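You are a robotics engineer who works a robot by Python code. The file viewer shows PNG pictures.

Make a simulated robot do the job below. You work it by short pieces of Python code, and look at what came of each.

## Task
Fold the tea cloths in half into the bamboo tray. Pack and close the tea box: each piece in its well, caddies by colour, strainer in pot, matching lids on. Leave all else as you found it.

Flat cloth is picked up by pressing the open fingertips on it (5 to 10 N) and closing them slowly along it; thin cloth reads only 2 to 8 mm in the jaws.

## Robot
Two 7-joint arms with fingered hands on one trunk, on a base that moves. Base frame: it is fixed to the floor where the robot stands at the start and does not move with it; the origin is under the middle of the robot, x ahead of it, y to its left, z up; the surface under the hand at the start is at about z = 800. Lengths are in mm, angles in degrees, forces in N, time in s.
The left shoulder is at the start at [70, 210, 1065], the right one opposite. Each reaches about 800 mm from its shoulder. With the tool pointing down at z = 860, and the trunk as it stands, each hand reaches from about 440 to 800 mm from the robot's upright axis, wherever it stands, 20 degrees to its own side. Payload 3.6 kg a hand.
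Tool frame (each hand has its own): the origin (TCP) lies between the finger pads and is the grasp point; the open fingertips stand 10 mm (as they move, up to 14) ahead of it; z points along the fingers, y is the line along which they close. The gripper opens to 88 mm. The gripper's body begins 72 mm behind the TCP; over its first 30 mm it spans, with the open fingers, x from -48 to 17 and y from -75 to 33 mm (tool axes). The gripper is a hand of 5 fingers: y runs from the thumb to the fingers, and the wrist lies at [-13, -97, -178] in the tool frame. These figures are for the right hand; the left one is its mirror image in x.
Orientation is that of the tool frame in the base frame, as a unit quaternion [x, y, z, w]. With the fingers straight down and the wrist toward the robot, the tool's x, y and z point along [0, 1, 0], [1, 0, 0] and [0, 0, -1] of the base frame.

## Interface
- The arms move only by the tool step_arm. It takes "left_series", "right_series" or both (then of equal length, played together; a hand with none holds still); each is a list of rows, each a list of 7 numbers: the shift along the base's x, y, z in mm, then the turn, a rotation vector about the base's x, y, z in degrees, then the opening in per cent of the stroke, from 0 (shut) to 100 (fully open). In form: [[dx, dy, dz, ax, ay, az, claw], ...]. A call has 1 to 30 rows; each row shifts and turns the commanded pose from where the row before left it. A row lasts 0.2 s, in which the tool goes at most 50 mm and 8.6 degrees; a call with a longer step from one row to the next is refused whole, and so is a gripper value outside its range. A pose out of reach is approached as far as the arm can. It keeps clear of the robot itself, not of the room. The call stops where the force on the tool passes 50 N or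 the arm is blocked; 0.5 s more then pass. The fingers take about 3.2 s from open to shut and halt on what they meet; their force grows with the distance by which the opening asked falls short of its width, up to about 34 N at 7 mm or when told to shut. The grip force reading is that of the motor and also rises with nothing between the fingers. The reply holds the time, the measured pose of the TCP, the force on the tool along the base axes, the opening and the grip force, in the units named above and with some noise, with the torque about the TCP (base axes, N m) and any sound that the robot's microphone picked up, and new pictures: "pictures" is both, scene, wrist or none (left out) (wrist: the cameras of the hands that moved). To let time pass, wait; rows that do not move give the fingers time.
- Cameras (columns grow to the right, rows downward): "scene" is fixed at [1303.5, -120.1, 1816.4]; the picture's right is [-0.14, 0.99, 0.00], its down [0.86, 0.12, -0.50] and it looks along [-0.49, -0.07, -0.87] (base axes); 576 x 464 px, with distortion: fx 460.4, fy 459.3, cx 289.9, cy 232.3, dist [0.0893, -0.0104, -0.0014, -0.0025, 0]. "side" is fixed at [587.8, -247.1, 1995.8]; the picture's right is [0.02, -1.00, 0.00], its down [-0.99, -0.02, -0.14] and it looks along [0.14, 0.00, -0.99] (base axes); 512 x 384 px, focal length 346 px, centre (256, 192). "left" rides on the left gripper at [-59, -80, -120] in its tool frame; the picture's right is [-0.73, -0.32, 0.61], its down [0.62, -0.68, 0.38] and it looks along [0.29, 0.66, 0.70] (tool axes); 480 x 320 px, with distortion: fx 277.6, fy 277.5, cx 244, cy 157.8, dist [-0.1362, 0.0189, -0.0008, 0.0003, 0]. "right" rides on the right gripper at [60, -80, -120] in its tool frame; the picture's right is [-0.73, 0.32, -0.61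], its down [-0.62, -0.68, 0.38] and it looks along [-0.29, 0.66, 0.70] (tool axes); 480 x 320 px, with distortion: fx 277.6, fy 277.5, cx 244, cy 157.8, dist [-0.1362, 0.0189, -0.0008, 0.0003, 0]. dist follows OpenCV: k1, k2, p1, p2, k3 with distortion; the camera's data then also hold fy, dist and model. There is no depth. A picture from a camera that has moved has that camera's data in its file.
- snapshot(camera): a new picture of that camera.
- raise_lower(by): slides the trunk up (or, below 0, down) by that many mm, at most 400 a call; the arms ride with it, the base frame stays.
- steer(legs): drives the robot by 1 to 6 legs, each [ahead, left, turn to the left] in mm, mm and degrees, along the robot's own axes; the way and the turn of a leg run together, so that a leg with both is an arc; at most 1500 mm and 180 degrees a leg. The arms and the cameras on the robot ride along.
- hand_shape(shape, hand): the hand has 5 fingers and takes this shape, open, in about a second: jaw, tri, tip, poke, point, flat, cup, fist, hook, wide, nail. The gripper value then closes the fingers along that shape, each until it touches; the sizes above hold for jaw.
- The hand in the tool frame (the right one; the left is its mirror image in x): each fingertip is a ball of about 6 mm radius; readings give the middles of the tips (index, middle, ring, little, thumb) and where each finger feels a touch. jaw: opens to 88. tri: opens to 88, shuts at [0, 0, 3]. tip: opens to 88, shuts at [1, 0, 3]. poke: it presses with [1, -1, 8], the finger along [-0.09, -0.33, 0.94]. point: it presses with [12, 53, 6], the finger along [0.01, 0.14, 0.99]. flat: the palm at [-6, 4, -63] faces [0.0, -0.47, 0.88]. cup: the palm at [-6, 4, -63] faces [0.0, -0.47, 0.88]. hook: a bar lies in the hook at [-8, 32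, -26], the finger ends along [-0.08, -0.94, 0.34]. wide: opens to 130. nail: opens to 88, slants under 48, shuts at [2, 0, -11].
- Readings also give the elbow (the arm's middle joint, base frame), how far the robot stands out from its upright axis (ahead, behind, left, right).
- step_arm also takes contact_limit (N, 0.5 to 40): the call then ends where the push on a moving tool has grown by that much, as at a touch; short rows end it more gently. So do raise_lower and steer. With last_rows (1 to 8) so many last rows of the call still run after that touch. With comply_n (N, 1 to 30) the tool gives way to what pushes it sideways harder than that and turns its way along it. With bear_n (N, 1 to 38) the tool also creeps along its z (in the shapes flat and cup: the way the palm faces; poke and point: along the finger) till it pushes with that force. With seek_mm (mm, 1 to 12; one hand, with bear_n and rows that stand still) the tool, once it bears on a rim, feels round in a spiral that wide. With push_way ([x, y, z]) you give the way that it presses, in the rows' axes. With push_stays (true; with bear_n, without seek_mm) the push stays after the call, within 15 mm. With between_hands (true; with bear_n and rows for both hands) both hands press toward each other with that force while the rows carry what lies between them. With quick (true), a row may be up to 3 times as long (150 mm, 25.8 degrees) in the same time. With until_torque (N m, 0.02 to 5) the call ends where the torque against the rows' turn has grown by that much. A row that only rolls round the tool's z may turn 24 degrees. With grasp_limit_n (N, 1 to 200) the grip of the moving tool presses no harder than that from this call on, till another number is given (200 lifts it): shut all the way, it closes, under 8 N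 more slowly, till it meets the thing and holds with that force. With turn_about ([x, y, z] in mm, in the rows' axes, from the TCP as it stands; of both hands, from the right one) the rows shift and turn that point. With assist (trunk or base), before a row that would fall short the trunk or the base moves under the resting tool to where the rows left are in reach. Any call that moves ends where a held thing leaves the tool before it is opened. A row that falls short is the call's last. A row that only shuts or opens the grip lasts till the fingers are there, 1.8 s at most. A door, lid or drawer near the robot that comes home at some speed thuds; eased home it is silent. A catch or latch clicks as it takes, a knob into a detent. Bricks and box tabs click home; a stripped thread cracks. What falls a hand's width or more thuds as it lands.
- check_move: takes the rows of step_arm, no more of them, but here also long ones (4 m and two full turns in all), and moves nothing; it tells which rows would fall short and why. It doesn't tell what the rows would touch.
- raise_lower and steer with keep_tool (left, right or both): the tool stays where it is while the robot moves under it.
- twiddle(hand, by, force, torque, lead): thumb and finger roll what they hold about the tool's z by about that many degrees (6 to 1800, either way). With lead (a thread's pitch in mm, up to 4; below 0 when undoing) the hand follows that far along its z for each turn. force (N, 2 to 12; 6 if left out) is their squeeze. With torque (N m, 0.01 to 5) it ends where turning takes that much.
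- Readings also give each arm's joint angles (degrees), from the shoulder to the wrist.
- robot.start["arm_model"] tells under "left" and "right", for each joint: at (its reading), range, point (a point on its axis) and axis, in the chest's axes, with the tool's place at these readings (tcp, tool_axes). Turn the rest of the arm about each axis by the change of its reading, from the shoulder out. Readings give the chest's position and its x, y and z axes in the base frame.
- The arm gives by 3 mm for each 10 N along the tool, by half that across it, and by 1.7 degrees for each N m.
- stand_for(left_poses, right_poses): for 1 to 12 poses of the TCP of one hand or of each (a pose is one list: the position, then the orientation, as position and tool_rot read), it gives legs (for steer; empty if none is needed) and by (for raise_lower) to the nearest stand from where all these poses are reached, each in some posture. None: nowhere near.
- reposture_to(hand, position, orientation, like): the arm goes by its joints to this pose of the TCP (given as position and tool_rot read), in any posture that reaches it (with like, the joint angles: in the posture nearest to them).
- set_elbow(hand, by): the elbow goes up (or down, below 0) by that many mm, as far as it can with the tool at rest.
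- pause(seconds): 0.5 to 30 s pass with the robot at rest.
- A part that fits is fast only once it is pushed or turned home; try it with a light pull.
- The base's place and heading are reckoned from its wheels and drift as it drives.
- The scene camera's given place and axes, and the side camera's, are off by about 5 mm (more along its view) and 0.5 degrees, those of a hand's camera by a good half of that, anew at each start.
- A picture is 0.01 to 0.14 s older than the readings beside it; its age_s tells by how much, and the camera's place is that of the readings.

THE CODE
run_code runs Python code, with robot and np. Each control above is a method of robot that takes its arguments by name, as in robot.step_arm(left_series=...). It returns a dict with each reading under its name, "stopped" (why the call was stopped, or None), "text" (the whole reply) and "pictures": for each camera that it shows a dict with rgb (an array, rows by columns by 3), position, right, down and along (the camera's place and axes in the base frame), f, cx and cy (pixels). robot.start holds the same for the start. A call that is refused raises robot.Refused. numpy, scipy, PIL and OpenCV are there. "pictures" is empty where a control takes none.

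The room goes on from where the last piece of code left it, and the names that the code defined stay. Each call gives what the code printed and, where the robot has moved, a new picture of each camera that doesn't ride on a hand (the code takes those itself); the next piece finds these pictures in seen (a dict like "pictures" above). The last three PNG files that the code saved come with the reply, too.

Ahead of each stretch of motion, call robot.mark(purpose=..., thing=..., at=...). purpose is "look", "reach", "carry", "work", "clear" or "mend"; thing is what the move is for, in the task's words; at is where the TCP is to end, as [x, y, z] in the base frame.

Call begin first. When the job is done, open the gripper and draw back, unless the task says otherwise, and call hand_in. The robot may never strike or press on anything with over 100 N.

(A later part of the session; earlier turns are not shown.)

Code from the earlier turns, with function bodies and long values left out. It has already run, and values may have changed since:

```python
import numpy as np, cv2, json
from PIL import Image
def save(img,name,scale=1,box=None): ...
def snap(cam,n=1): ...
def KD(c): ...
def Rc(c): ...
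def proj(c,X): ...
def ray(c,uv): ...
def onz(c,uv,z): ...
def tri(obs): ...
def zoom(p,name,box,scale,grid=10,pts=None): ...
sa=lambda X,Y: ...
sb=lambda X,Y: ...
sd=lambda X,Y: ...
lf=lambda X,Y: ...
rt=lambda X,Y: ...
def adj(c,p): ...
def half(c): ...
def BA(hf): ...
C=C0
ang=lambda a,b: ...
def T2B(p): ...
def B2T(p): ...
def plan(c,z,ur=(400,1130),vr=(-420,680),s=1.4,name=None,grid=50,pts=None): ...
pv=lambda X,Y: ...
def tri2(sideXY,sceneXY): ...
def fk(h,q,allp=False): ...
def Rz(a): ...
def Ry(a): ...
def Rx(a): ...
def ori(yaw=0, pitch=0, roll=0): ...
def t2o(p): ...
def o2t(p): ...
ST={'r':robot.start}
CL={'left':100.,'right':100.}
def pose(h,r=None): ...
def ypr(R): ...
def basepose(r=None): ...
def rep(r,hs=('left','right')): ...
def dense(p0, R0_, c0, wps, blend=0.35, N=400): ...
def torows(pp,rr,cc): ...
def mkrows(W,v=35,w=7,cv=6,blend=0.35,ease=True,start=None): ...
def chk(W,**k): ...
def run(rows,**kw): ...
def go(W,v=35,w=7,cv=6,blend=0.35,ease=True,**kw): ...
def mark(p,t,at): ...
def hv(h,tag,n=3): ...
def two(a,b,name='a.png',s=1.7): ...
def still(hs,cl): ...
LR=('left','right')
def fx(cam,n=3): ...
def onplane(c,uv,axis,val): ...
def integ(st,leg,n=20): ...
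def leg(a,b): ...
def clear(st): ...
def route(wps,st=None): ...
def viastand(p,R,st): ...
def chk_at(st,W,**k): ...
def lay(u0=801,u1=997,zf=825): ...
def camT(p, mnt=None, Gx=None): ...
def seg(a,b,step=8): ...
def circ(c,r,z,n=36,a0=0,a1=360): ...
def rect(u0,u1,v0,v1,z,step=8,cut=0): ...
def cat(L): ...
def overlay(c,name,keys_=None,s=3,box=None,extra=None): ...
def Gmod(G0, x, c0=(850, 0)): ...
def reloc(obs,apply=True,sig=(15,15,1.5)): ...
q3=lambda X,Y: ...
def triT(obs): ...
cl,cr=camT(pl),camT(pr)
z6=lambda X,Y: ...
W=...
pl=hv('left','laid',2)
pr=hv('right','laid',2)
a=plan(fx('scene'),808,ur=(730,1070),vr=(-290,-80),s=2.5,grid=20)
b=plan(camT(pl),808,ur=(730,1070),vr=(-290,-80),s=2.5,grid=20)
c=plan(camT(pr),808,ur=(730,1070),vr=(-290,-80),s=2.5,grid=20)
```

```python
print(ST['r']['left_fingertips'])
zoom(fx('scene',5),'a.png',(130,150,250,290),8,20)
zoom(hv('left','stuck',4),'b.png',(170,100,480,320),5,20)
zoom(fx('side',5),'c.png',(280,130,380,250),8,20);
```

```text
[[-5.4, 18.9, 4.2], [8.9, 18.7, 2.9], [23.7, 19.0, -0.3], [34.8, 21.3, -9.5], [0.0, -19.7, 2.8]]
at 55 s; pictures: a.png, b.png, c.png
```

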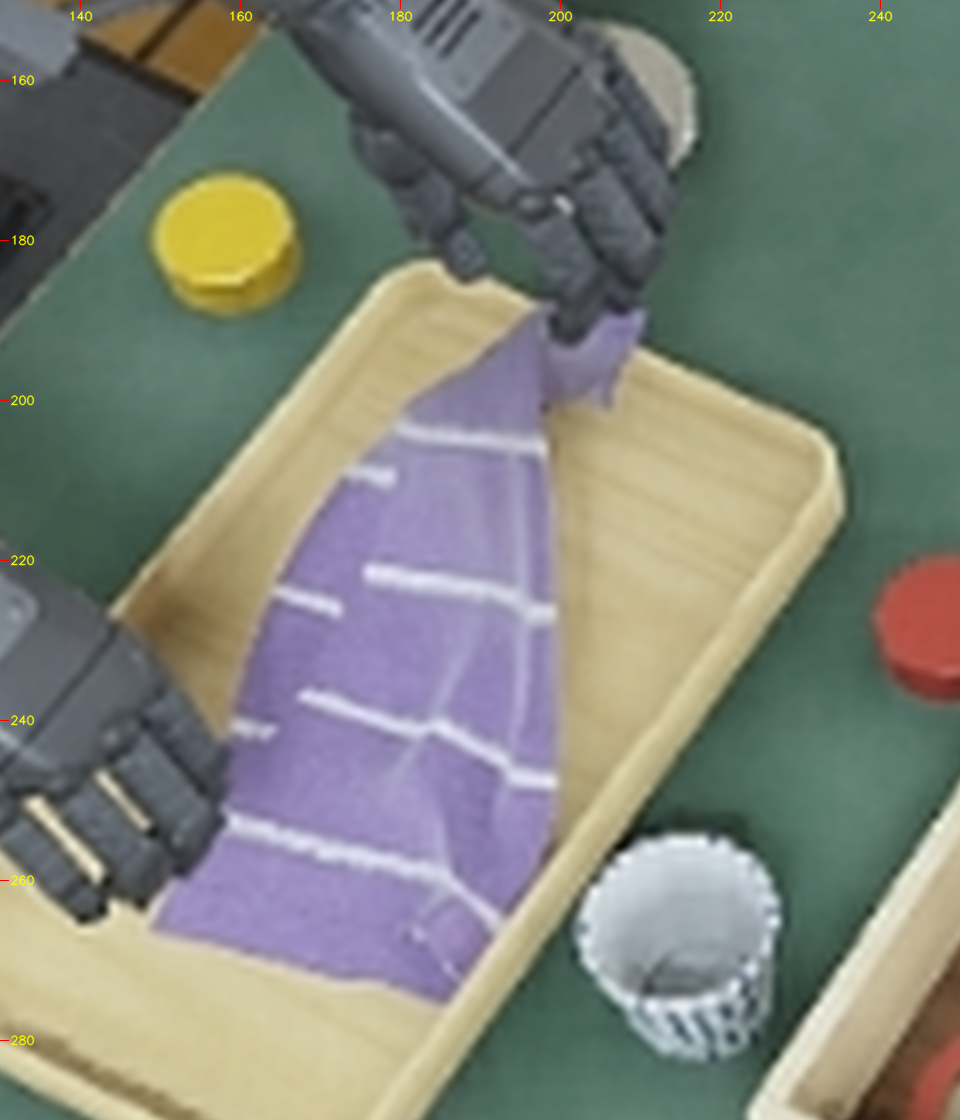

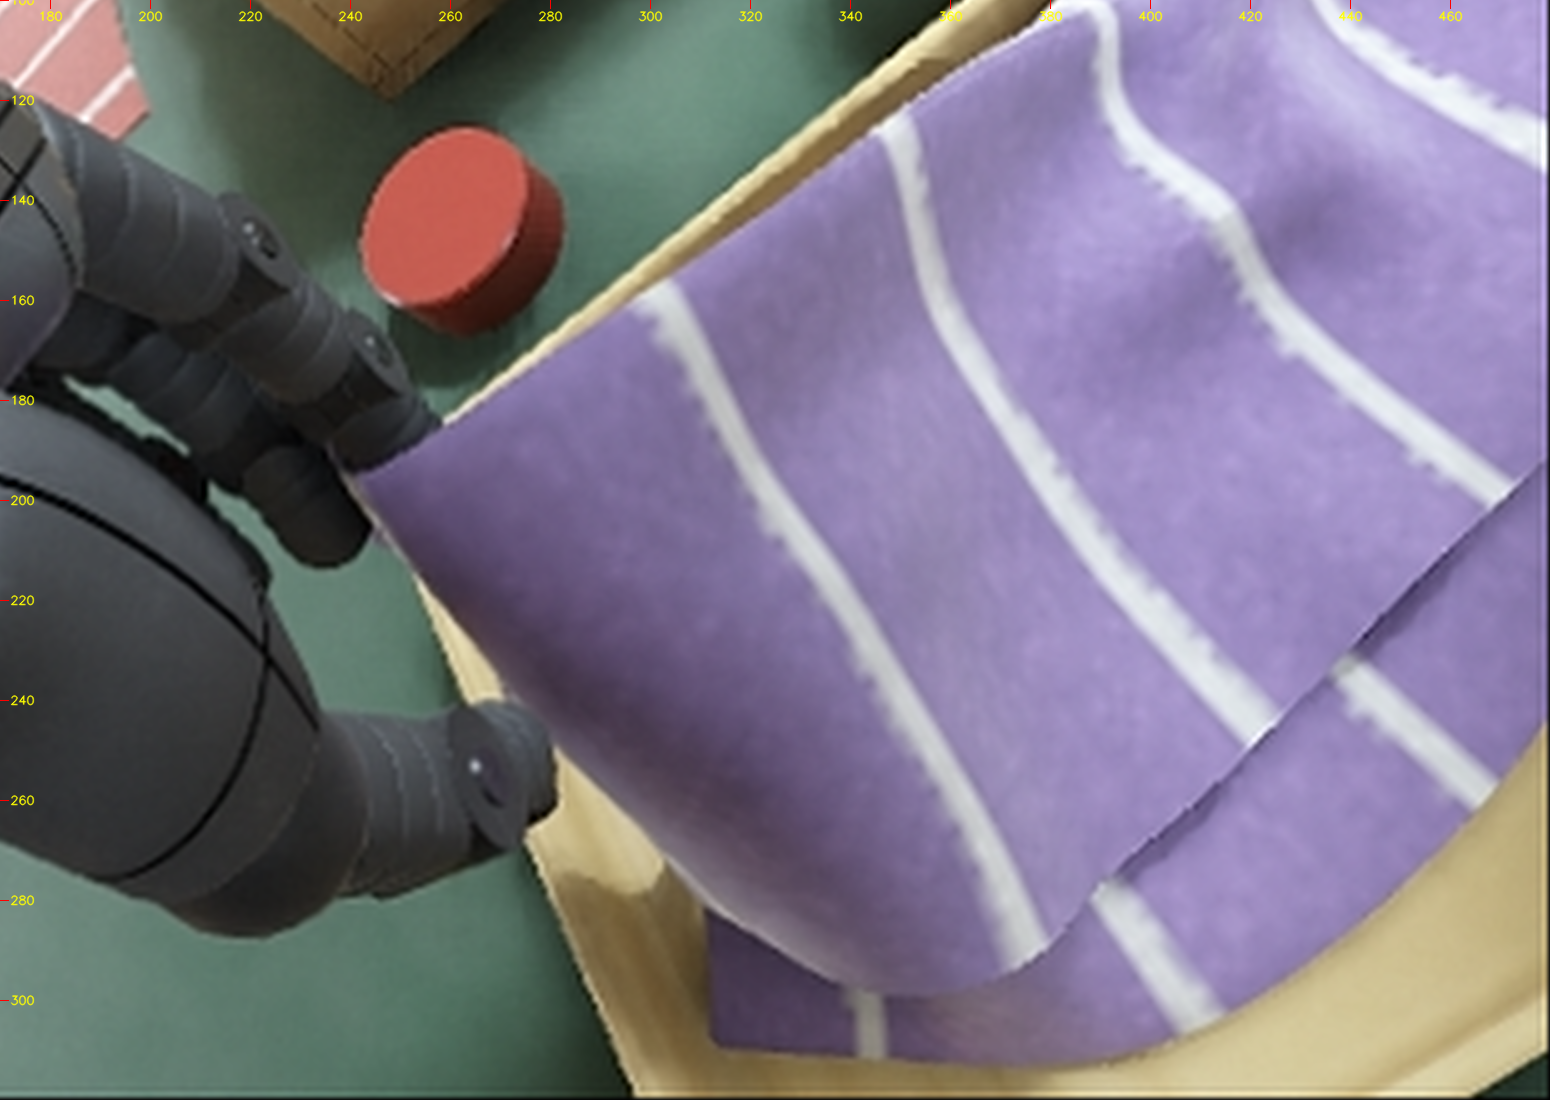

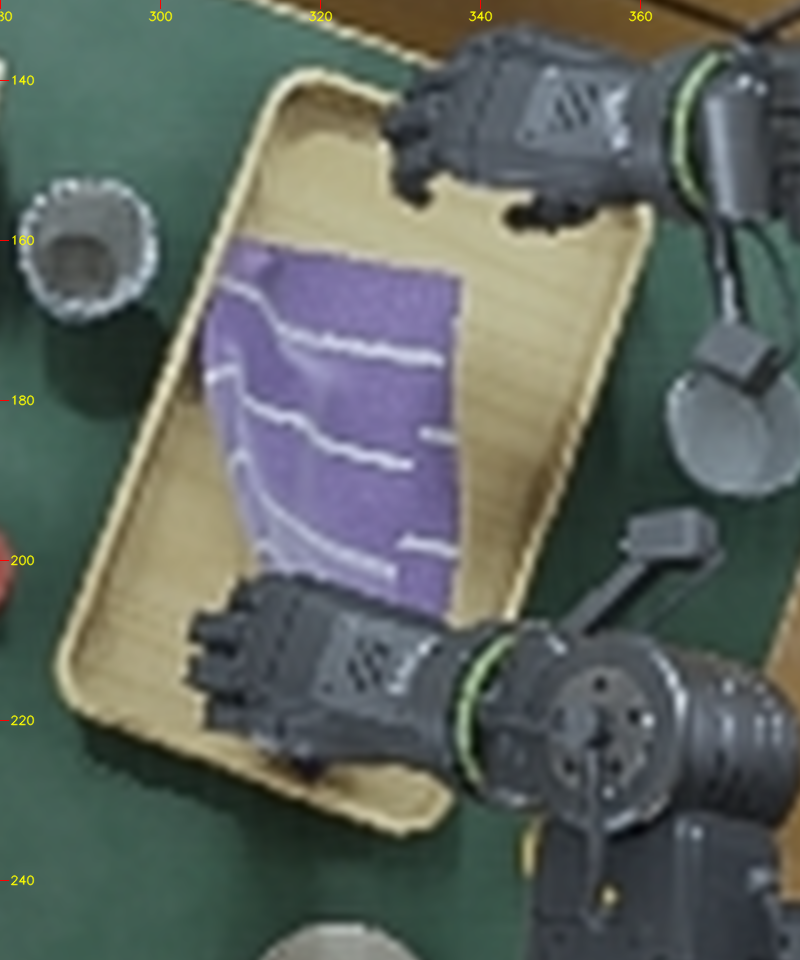

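```python
mark('mend','purple tea cloth',(955,-160,818))
r=go({'right':[((957,-162,860),ori(90,0.5),55),((955,-162,826),None,55)]},v=20)
r=run(still(['right'],[55]*6),bear_n=4)
p=hv('right','press',1); save(p['rgb'],'a.png',2.5)
```

```text
t 57.2 stopped None base [ 640.9 -747.4   88.2] chest z 1064.2
  right [ 954.9 -161.4  826. ] ypr [90.3  0.4 -0.2] F [0.7 0.2 0.8] M [-0.06, 0.1, 0.06] w 46.8 gf 0.0 q [-57. 137.  28.  96.  71. -26.  64.]
  * right joints allow a turn about the tool's z of [50.0, 0.0]
t 58.7 stopped None base [ 640.9 -747.4   88.2] chest z 1064.1
  right [ 955.  -162.   820.6] ypr [90.3  0.4 -0.2] F [0.2 0.2 0.4] M [-0.03, 0.02, 0.03] w 46.8 gf 0.0 q [-58. 137.  28.  96.  69. -26.  66.]
  * left_mean force [0.32, -0.21, 0.41]
  * right_mean force [0.46, 0.35, 0.61]
  * right joints allow a turn about the tool's z of [50.0, -10.0]
at 59 s; pictures: scene, side, a.png
```

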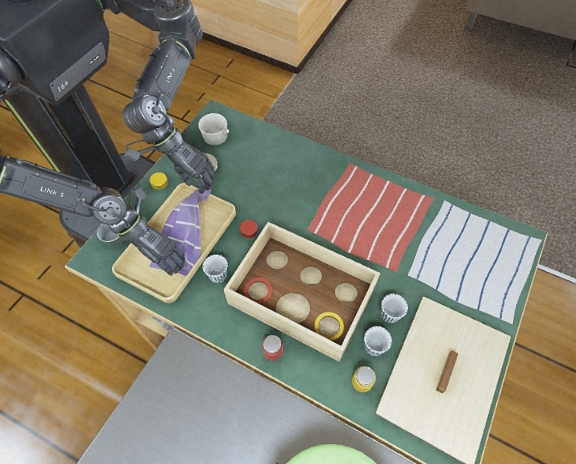

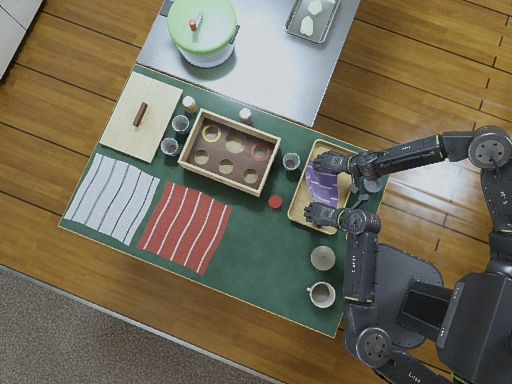

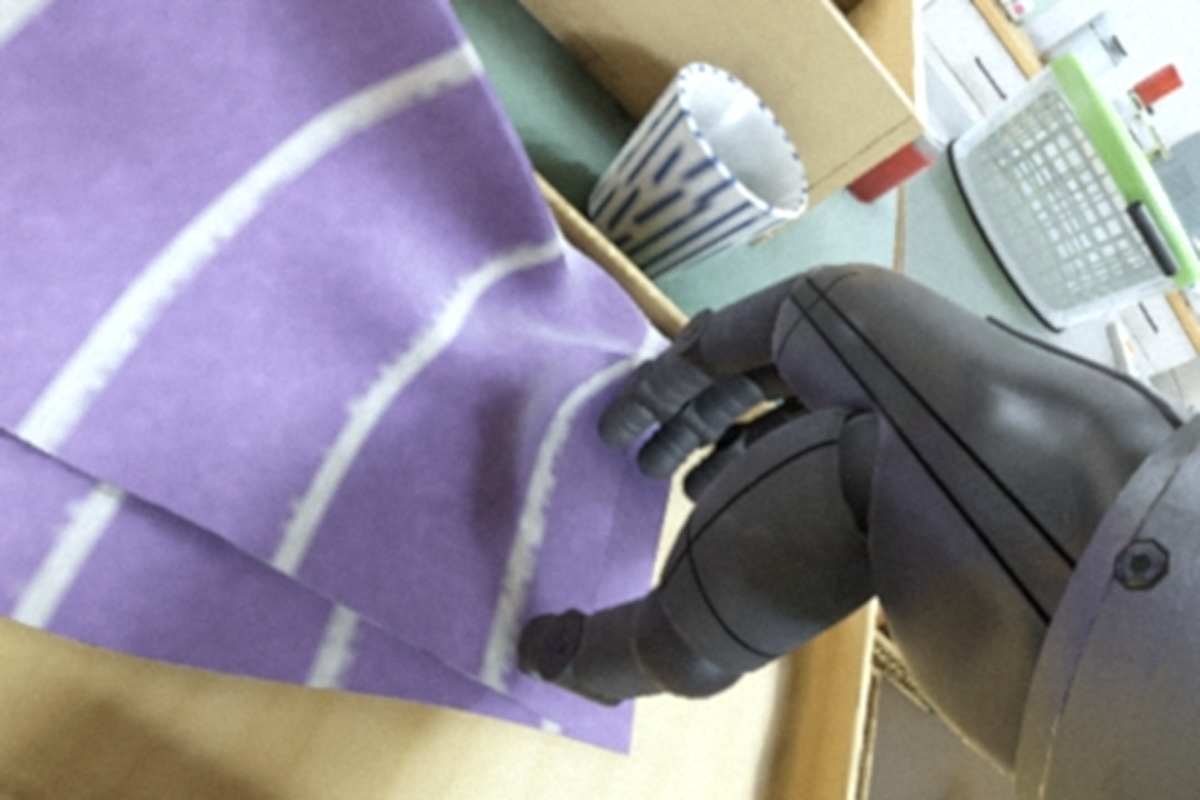

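```python
r=run(still(['right'],[55]*10),bear_n=4)
zr=pose('right')[0][2]
W={'right':[((1000,-172,zr),ori(81,0.4),55)],'left':[((806,-178,832),ori(90,0),95)]}
chk(W)
if r['right_contact_force'][2]>2.5:
    r=go(W,v=7,cv=5)
    two(hv('left','m',1),hv('right','m',1),'b.png')
    zoom(fx('scene'),'c.png',(80,130,260,310),6,20);
```

```text
t 60.8 stopped None base [ 640.9 -747.4   88.2] chest z 1064.1
  right [ 955.2 -161.3  816.3] ypr [90.4  0.4 -0.2] F [0.9 0.7 3.5] M [-0.1, 0.14, 0.09] w 48.3 gf 0.2 q [-58. 137.  28.  96.  69. -25.  66.]
  * left_mean force [0.31, -0.21, 0.41]
  * right_mean force [1.01, 0.02, 2.77]
  * right joints allow a turn about the tool's z of [50.0, -10.0]
13 rows: every row is in reach
left fingertips at the last pose, as now bent (base frame): [[708.0, -439.0, 828.0], [695.0, -435.0, 829.0], [681.0, -430.0, 832.0], [671.0, -424.0, 842.0], [690.0, -475.0, 829.0]]
right fingertips at the last pose, as now bent (base frame): [[893.0, -488.0, 811.0], [905.0, -495.0, 811.0], [917.0, -502.0, 814.0], [928.0, -506.0, 825.0], [867.0, -544.0, 812.0]]
t 64.6 stopped None base [ 640.9 -747.4   88.2] chest z 1065.5
  right [ 999.8 -172.5  816.3] ypr [80.8  0.4 -0.2] F [-1.   1.5  3.6] M [-0.25, 0.1, -0.01] w 48.1 gf 0.1 q [-57. 132.  27.  97.  65. -30.  73.]
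  left [ 805.  -178.3  832.5] ypr [90.   0.1  0.2] F [ 0.2 -0.2  0.8] M [-0.01, 0.05, 0.01] w 80.1 gf 0.0 q [  90.   -9. -101.   66.   57.  -74.   85.]
  * left joints allow a turn about the tool's z of [100.0, -20.0]
  * right joints allow a turn about the tool's z of [60.0, -10.0]
at 65 s; pictures: scene, side, b.png, c.png
```

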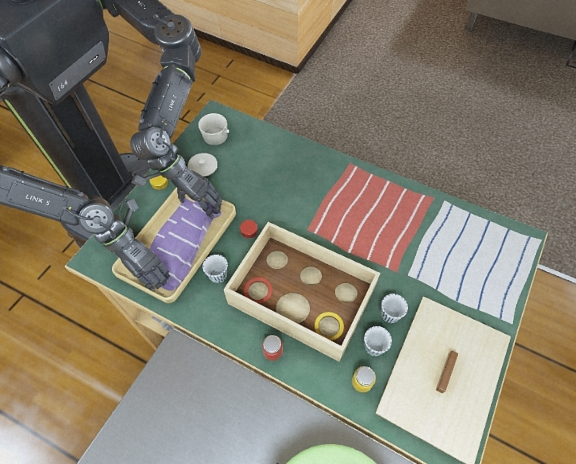

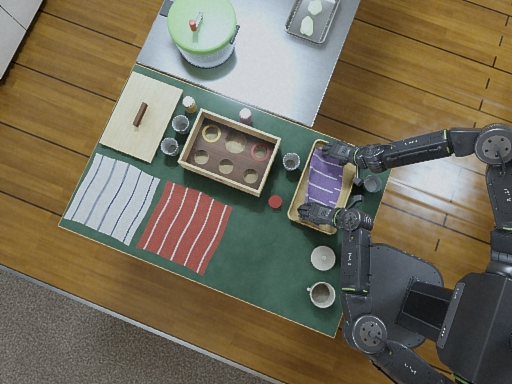

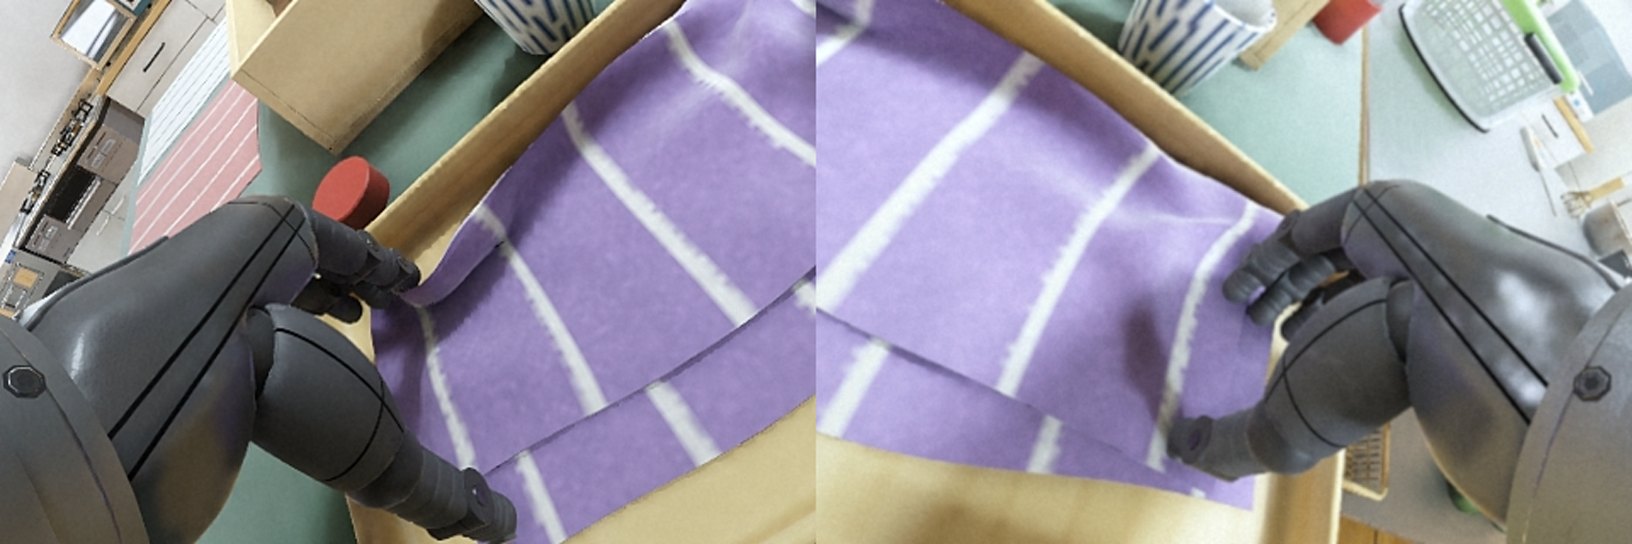

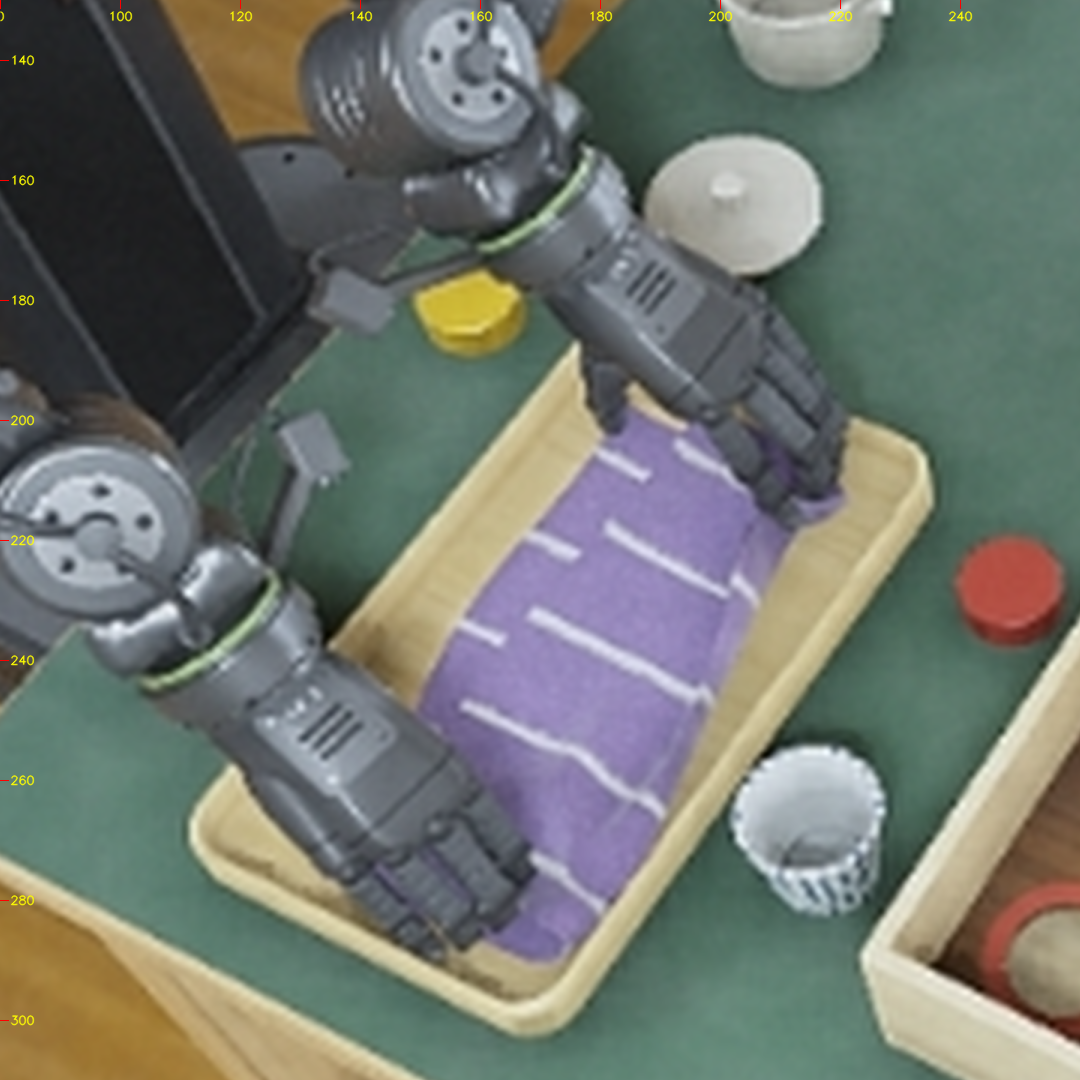

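```python
r=rep(robot.hand_shape(shape='tip',hand='left'),['left']); CL['left']=100; print(r['left_fingertips'])
p=hv('left','m',1); save(p['rgb'],'b.png',2.5)
zoom(fx('scene'),'c.png',(80,130,260,310),6,20);
```

```text
t 65.5 stopped None base [ 640.9 -747.4   88.2] chest z 1065.5
  left [ 805.1 -178.3  832.7] ypr [90.   0.1  0.2] F [-0.1  0.3  0.5] M [-0.04, 0.04, 0.0] w 87.2 gf 0.2 q [  90.   -9. -101.   66.   57.  -74.   85.]
[[-1.0, 48.8, 2.5], [7.8, -2.7, -38.0], [21.2, -5.4, -42.1], [31.2, -7.1, -46.9], [-1.0, -49.3, 0.8]]
at 66 s; pictures: scene, side, b.png, c.png
```

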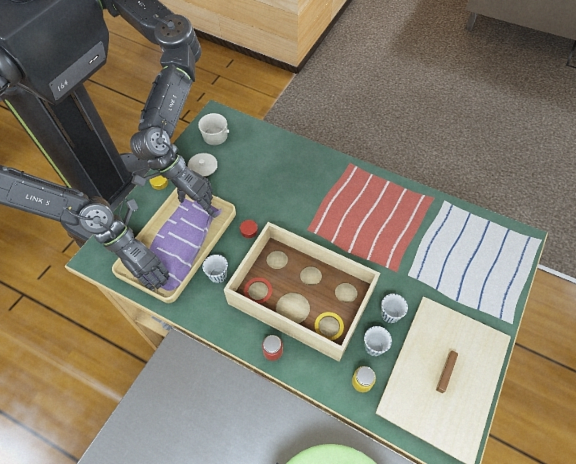

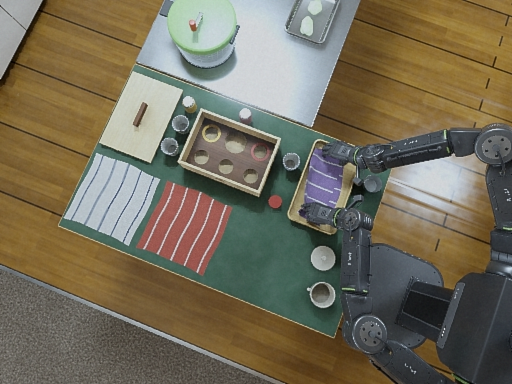

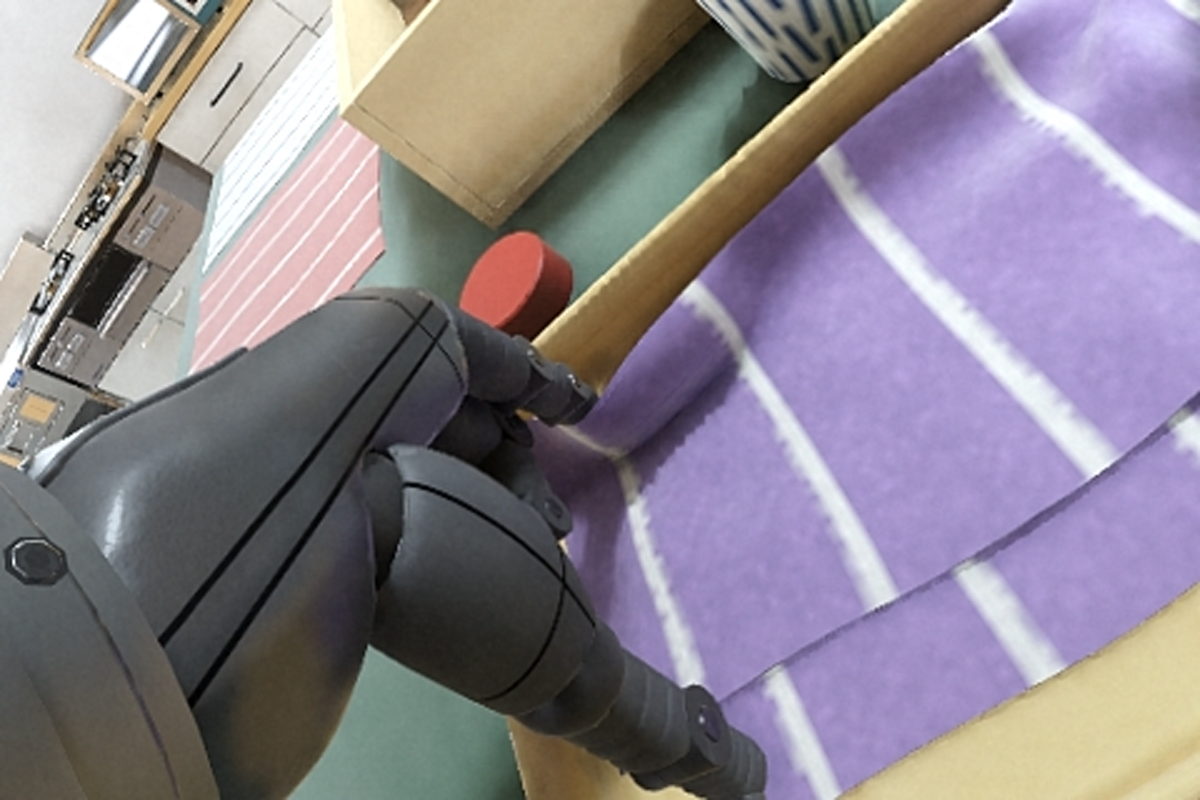

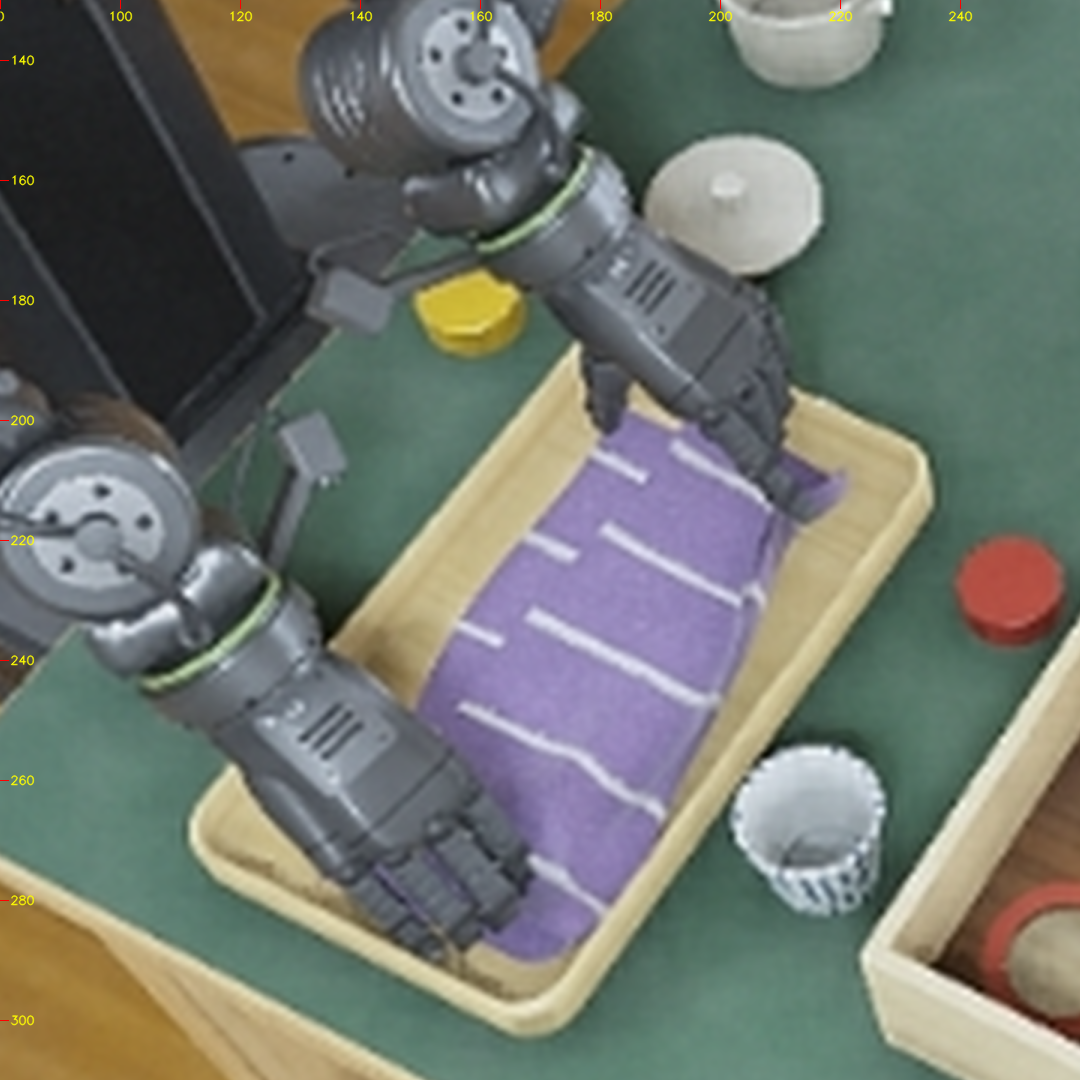

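```python
r=go({'left':[((806,-168,846),None,100),((806,-185,890),None,70)],'right':[((1000,-172,835),None,55),((1000,-195,890),ori(90,0),55)]},v=14)
def trayview(name='c.png',z=808):
    pl=hv('left','laid',2);pr=hv('right','laid',2)
    two(pl,pr,'b.png')
    L=[plan(c,z,ur=(730,1070),vr=(-280,-80),s=2.2,grid=20) for c in(fx('scene'),fx('side'),camT(pl),camT(pr))]
    Image.fromarray(np.hstack(L)).save(name);return pl,pr
pl,pr=trayview()
```

```text
t 68.0 stopped None base [ 640.9 -747.4   88.2] chest z 1065.5
  left [ 806.2 -184.9  889.5] ypr [90.   0.1  0.2] F [ 0.6  0.1 -0.1] M [0.02, 0.07, 0.04] w 63.9 gf 0.1 q [ 95.  -8. -96.  69.  60. -79.  83.]
  right [ 999.8 -194.6  889.1] ypr [90.2  0.5 -0. ] F [ 0.5  0.7 -0.2] M [-0.04, 0.08, 0.02] w 48.6 gf 0.0 q [-42. 127.  24. 102.  84. -31.  46.]
  * left joints allow a turn about the tool's z of [100.0, -20.0]
  * right joints allow a turn about the tool's z of [80.0, -90.0]
at 68 s; pictures: scene, side, b.png, c.png
```

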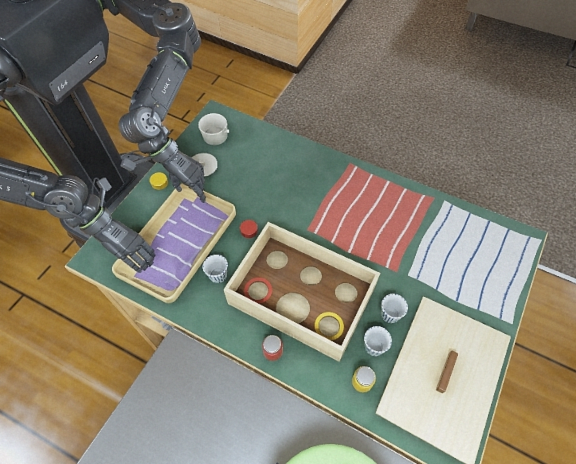

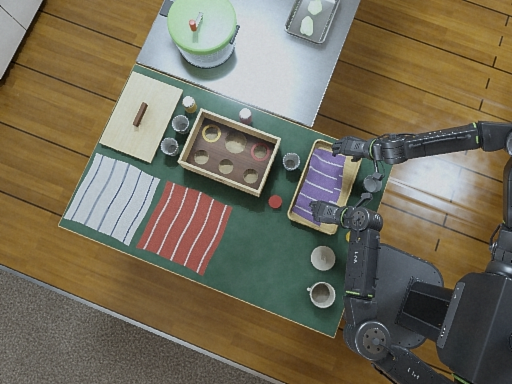

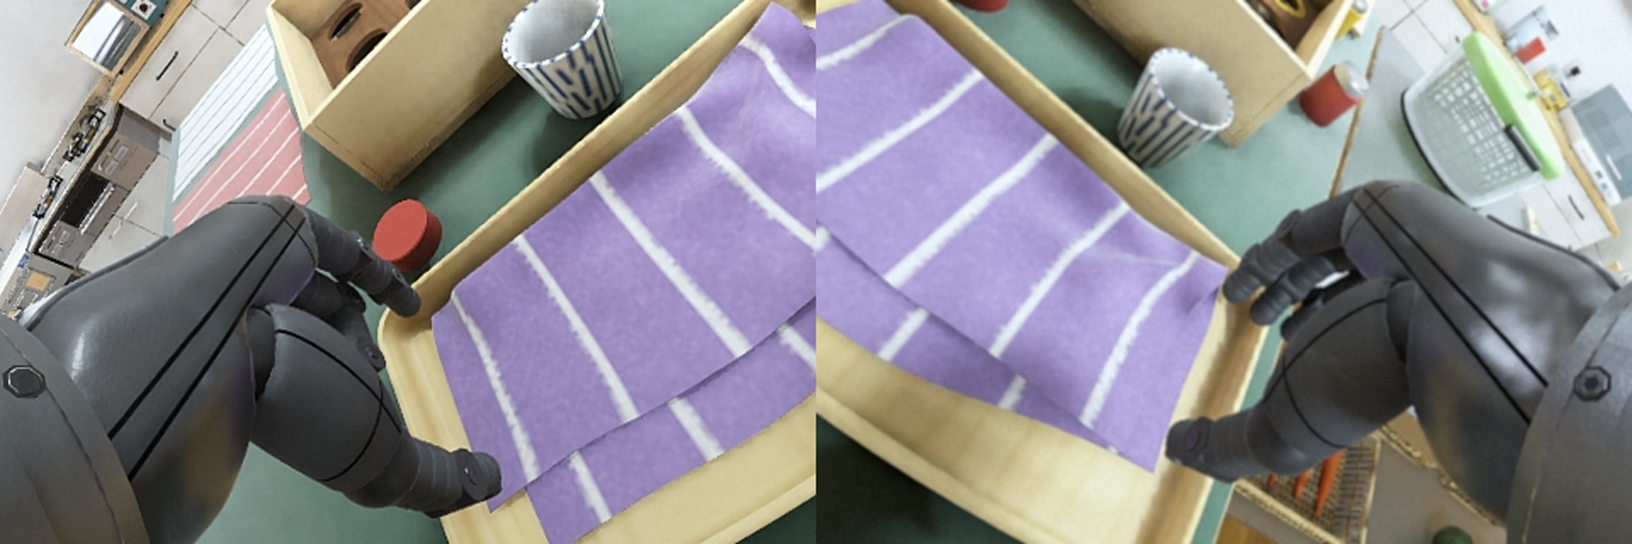

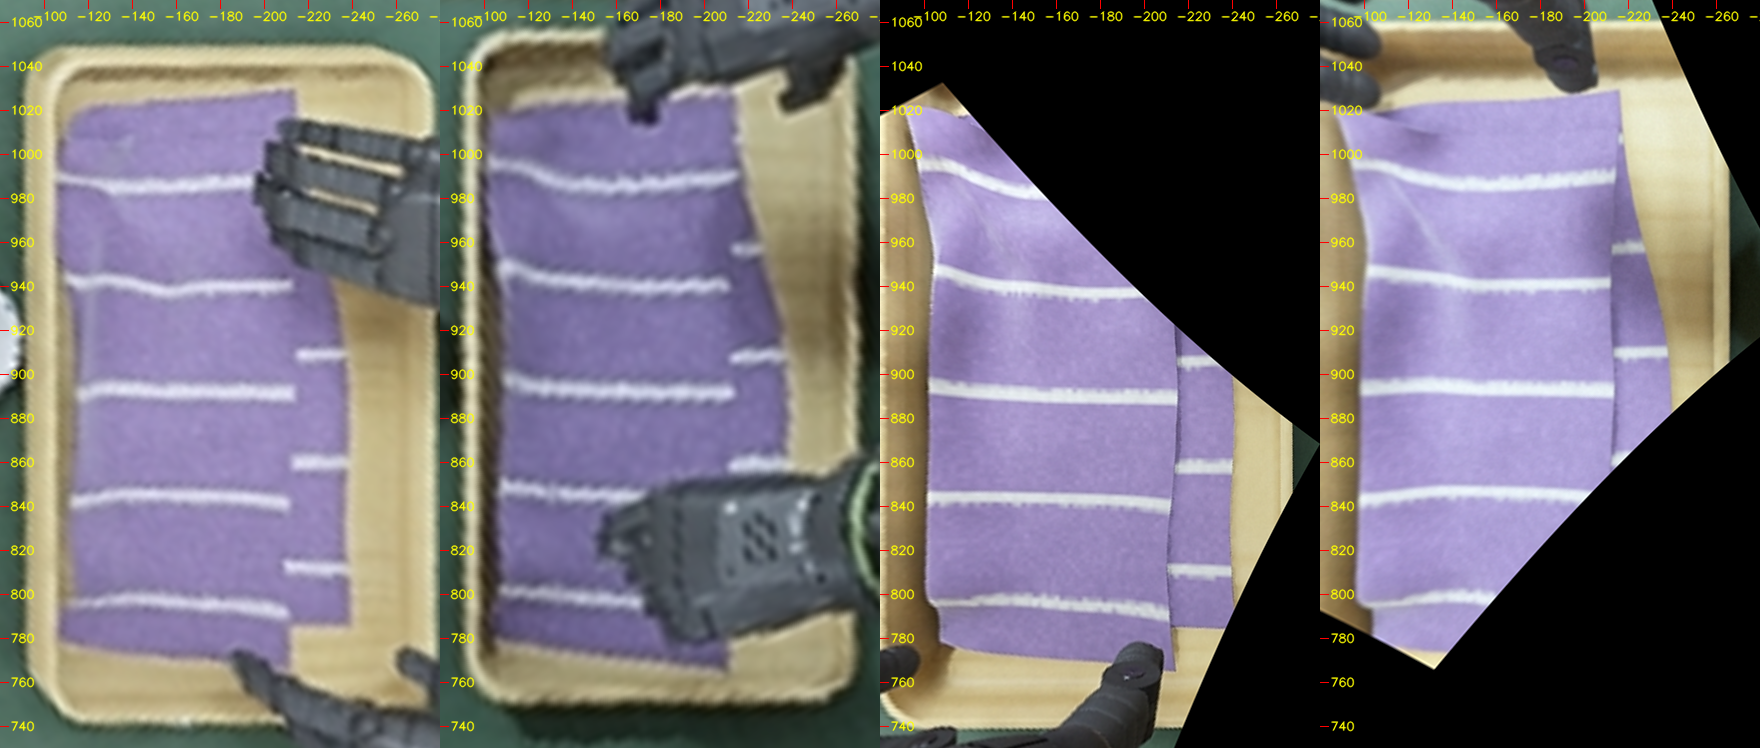

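```python
mark('mend','purple tea cloth',(787,-226,816))
W={'left':[((778,-195,850),ori(90,0),12),((775.5,-196,819),None,12)]}
chk({'left':W['left']+[((787,-226,815),None,12)]})
r=go(W,v=14,cv=8); print(r['left_fingertips'])
r=run(still(['left'],[12]*9),bear_n=3)
p=hv('left','m',1); save(p['rgb'],'b.png',2.5)
```

```text
14 rows: every row is in reach
left fingertips at the last pose, as now bent (base frame): [[676.0, -460.0, 811.0], [656.0, -496.0, 853.0], [642.0, -494.0, 860.0], [632.0, -491.0, 866.0], [651.0, -530.0, 811.0]]
t 70.9 stopped None base [ 640.9 -747.4   88.2] chest z 1065.5
  left [ 776.3 -196.   819.1] ypr [90.1  0.2 -0.1] F [-0.3  0.1  0.4] M [-0.04, 0.0, 0.0] w 9.9 gf 0.2 q [  89.   -2. -102.   78.   53.  -76.   91.]
  * left joints allow a turn about the tool's z of [120.0, -40.0]
[[-1.2, 11.1, 3.3], [7.2, -2.8, -38.8], [20.8, -5.5, -45.8], [31.1, -6.9, -52.7], [-0.1, -10.4, 1.4]]
t 72.9 stopped None base [ 640.9 -747.4   88.2] chest z 1065.5
  left [ 776.1 -195.8  816.2] ypr [90.   0.3 -0.2] F [-0.3 -0.   2.3] M [-0.08, 0.01, -0.02] w 11.1 gf 0.1 q [  89.   -2. -102.   78.   53.  -76.   91.]
  * left_mean force [-0.38, 0.04, 1.63]
  * right_mean force [0.65, 0.71, -0.35]
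  * left joints allow a turn about the tool's z of [120.0, -40.0]
at 73 s; pictures: scene, side, b.png
```

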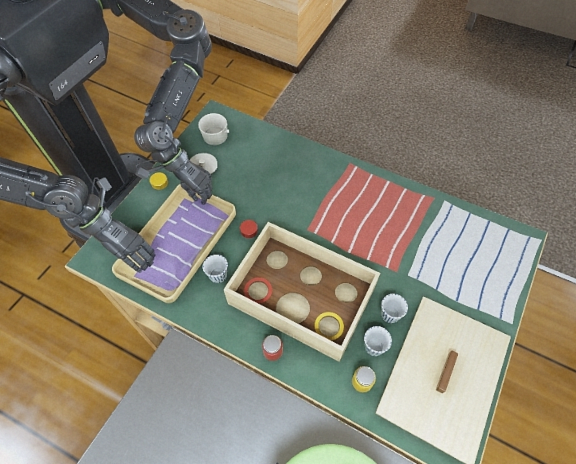

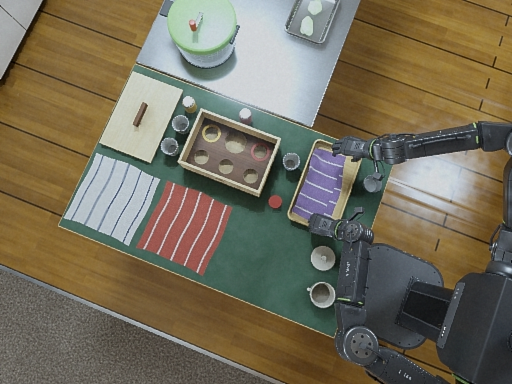

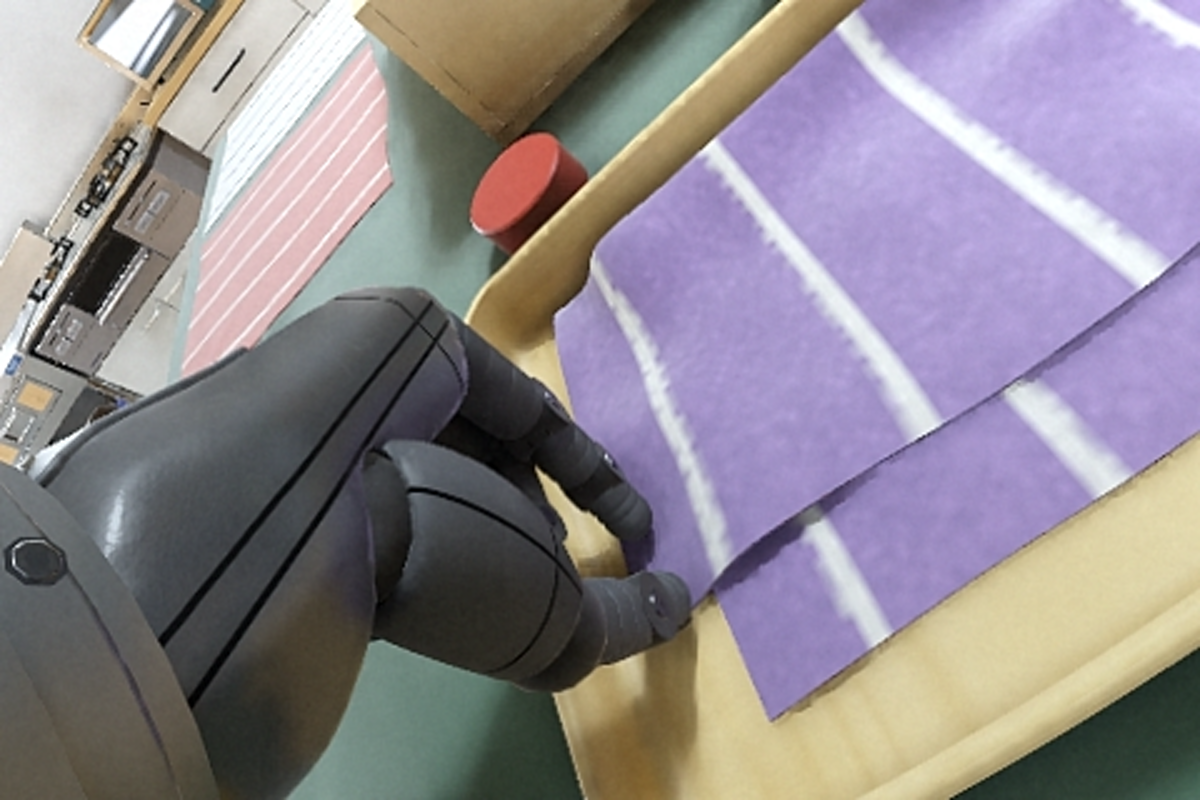

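```python
z=pose('left')[0][2]
r=go({'left':[((784,-228,z),None,12)]},v=4,bear_n=3)
p=hv('left','m',1); save(p['rgb'],'a.png',2.5)
r=go({'left':[((784,-228,835),None,12),((796,-215,890),ori(90,3),12)]},v=16)
pl,pr=trayview()
```

```text
t 75.8 stopped None base [ 640.9 -747.4   88.2] chest z 1065.5
  left [ 783.5 -227.9  816.6] ypr [90.   0.4 -0.2] F [-0.7  0.8  3.6] M [0.02, -0.04, -0.02] w 7.7 gf 0.1 q [  89.   -2. -101.   84.   52.  -80.   96.]
  * left joints allow a turn about the tool's z of [130.0, -40.0]
t 77.6 stopped None base [ 640.9 -747.4   88.2] chest z 1065.1
  left [ 795.7 -215.4  888.5] ypr [90.   2.9  0. ] F [-0.1  0.1 -0.2] M [0.01, -0.01, -0.02] w 10.9 gf 0.2 q [ 97.  -4. -99.  82.  58. -81.  93.]
  * left joints allow a turn about the tool's z of [120.0, -30.0]
at 78 s; pictures: scene, side, a.png, b.png, c.png
```

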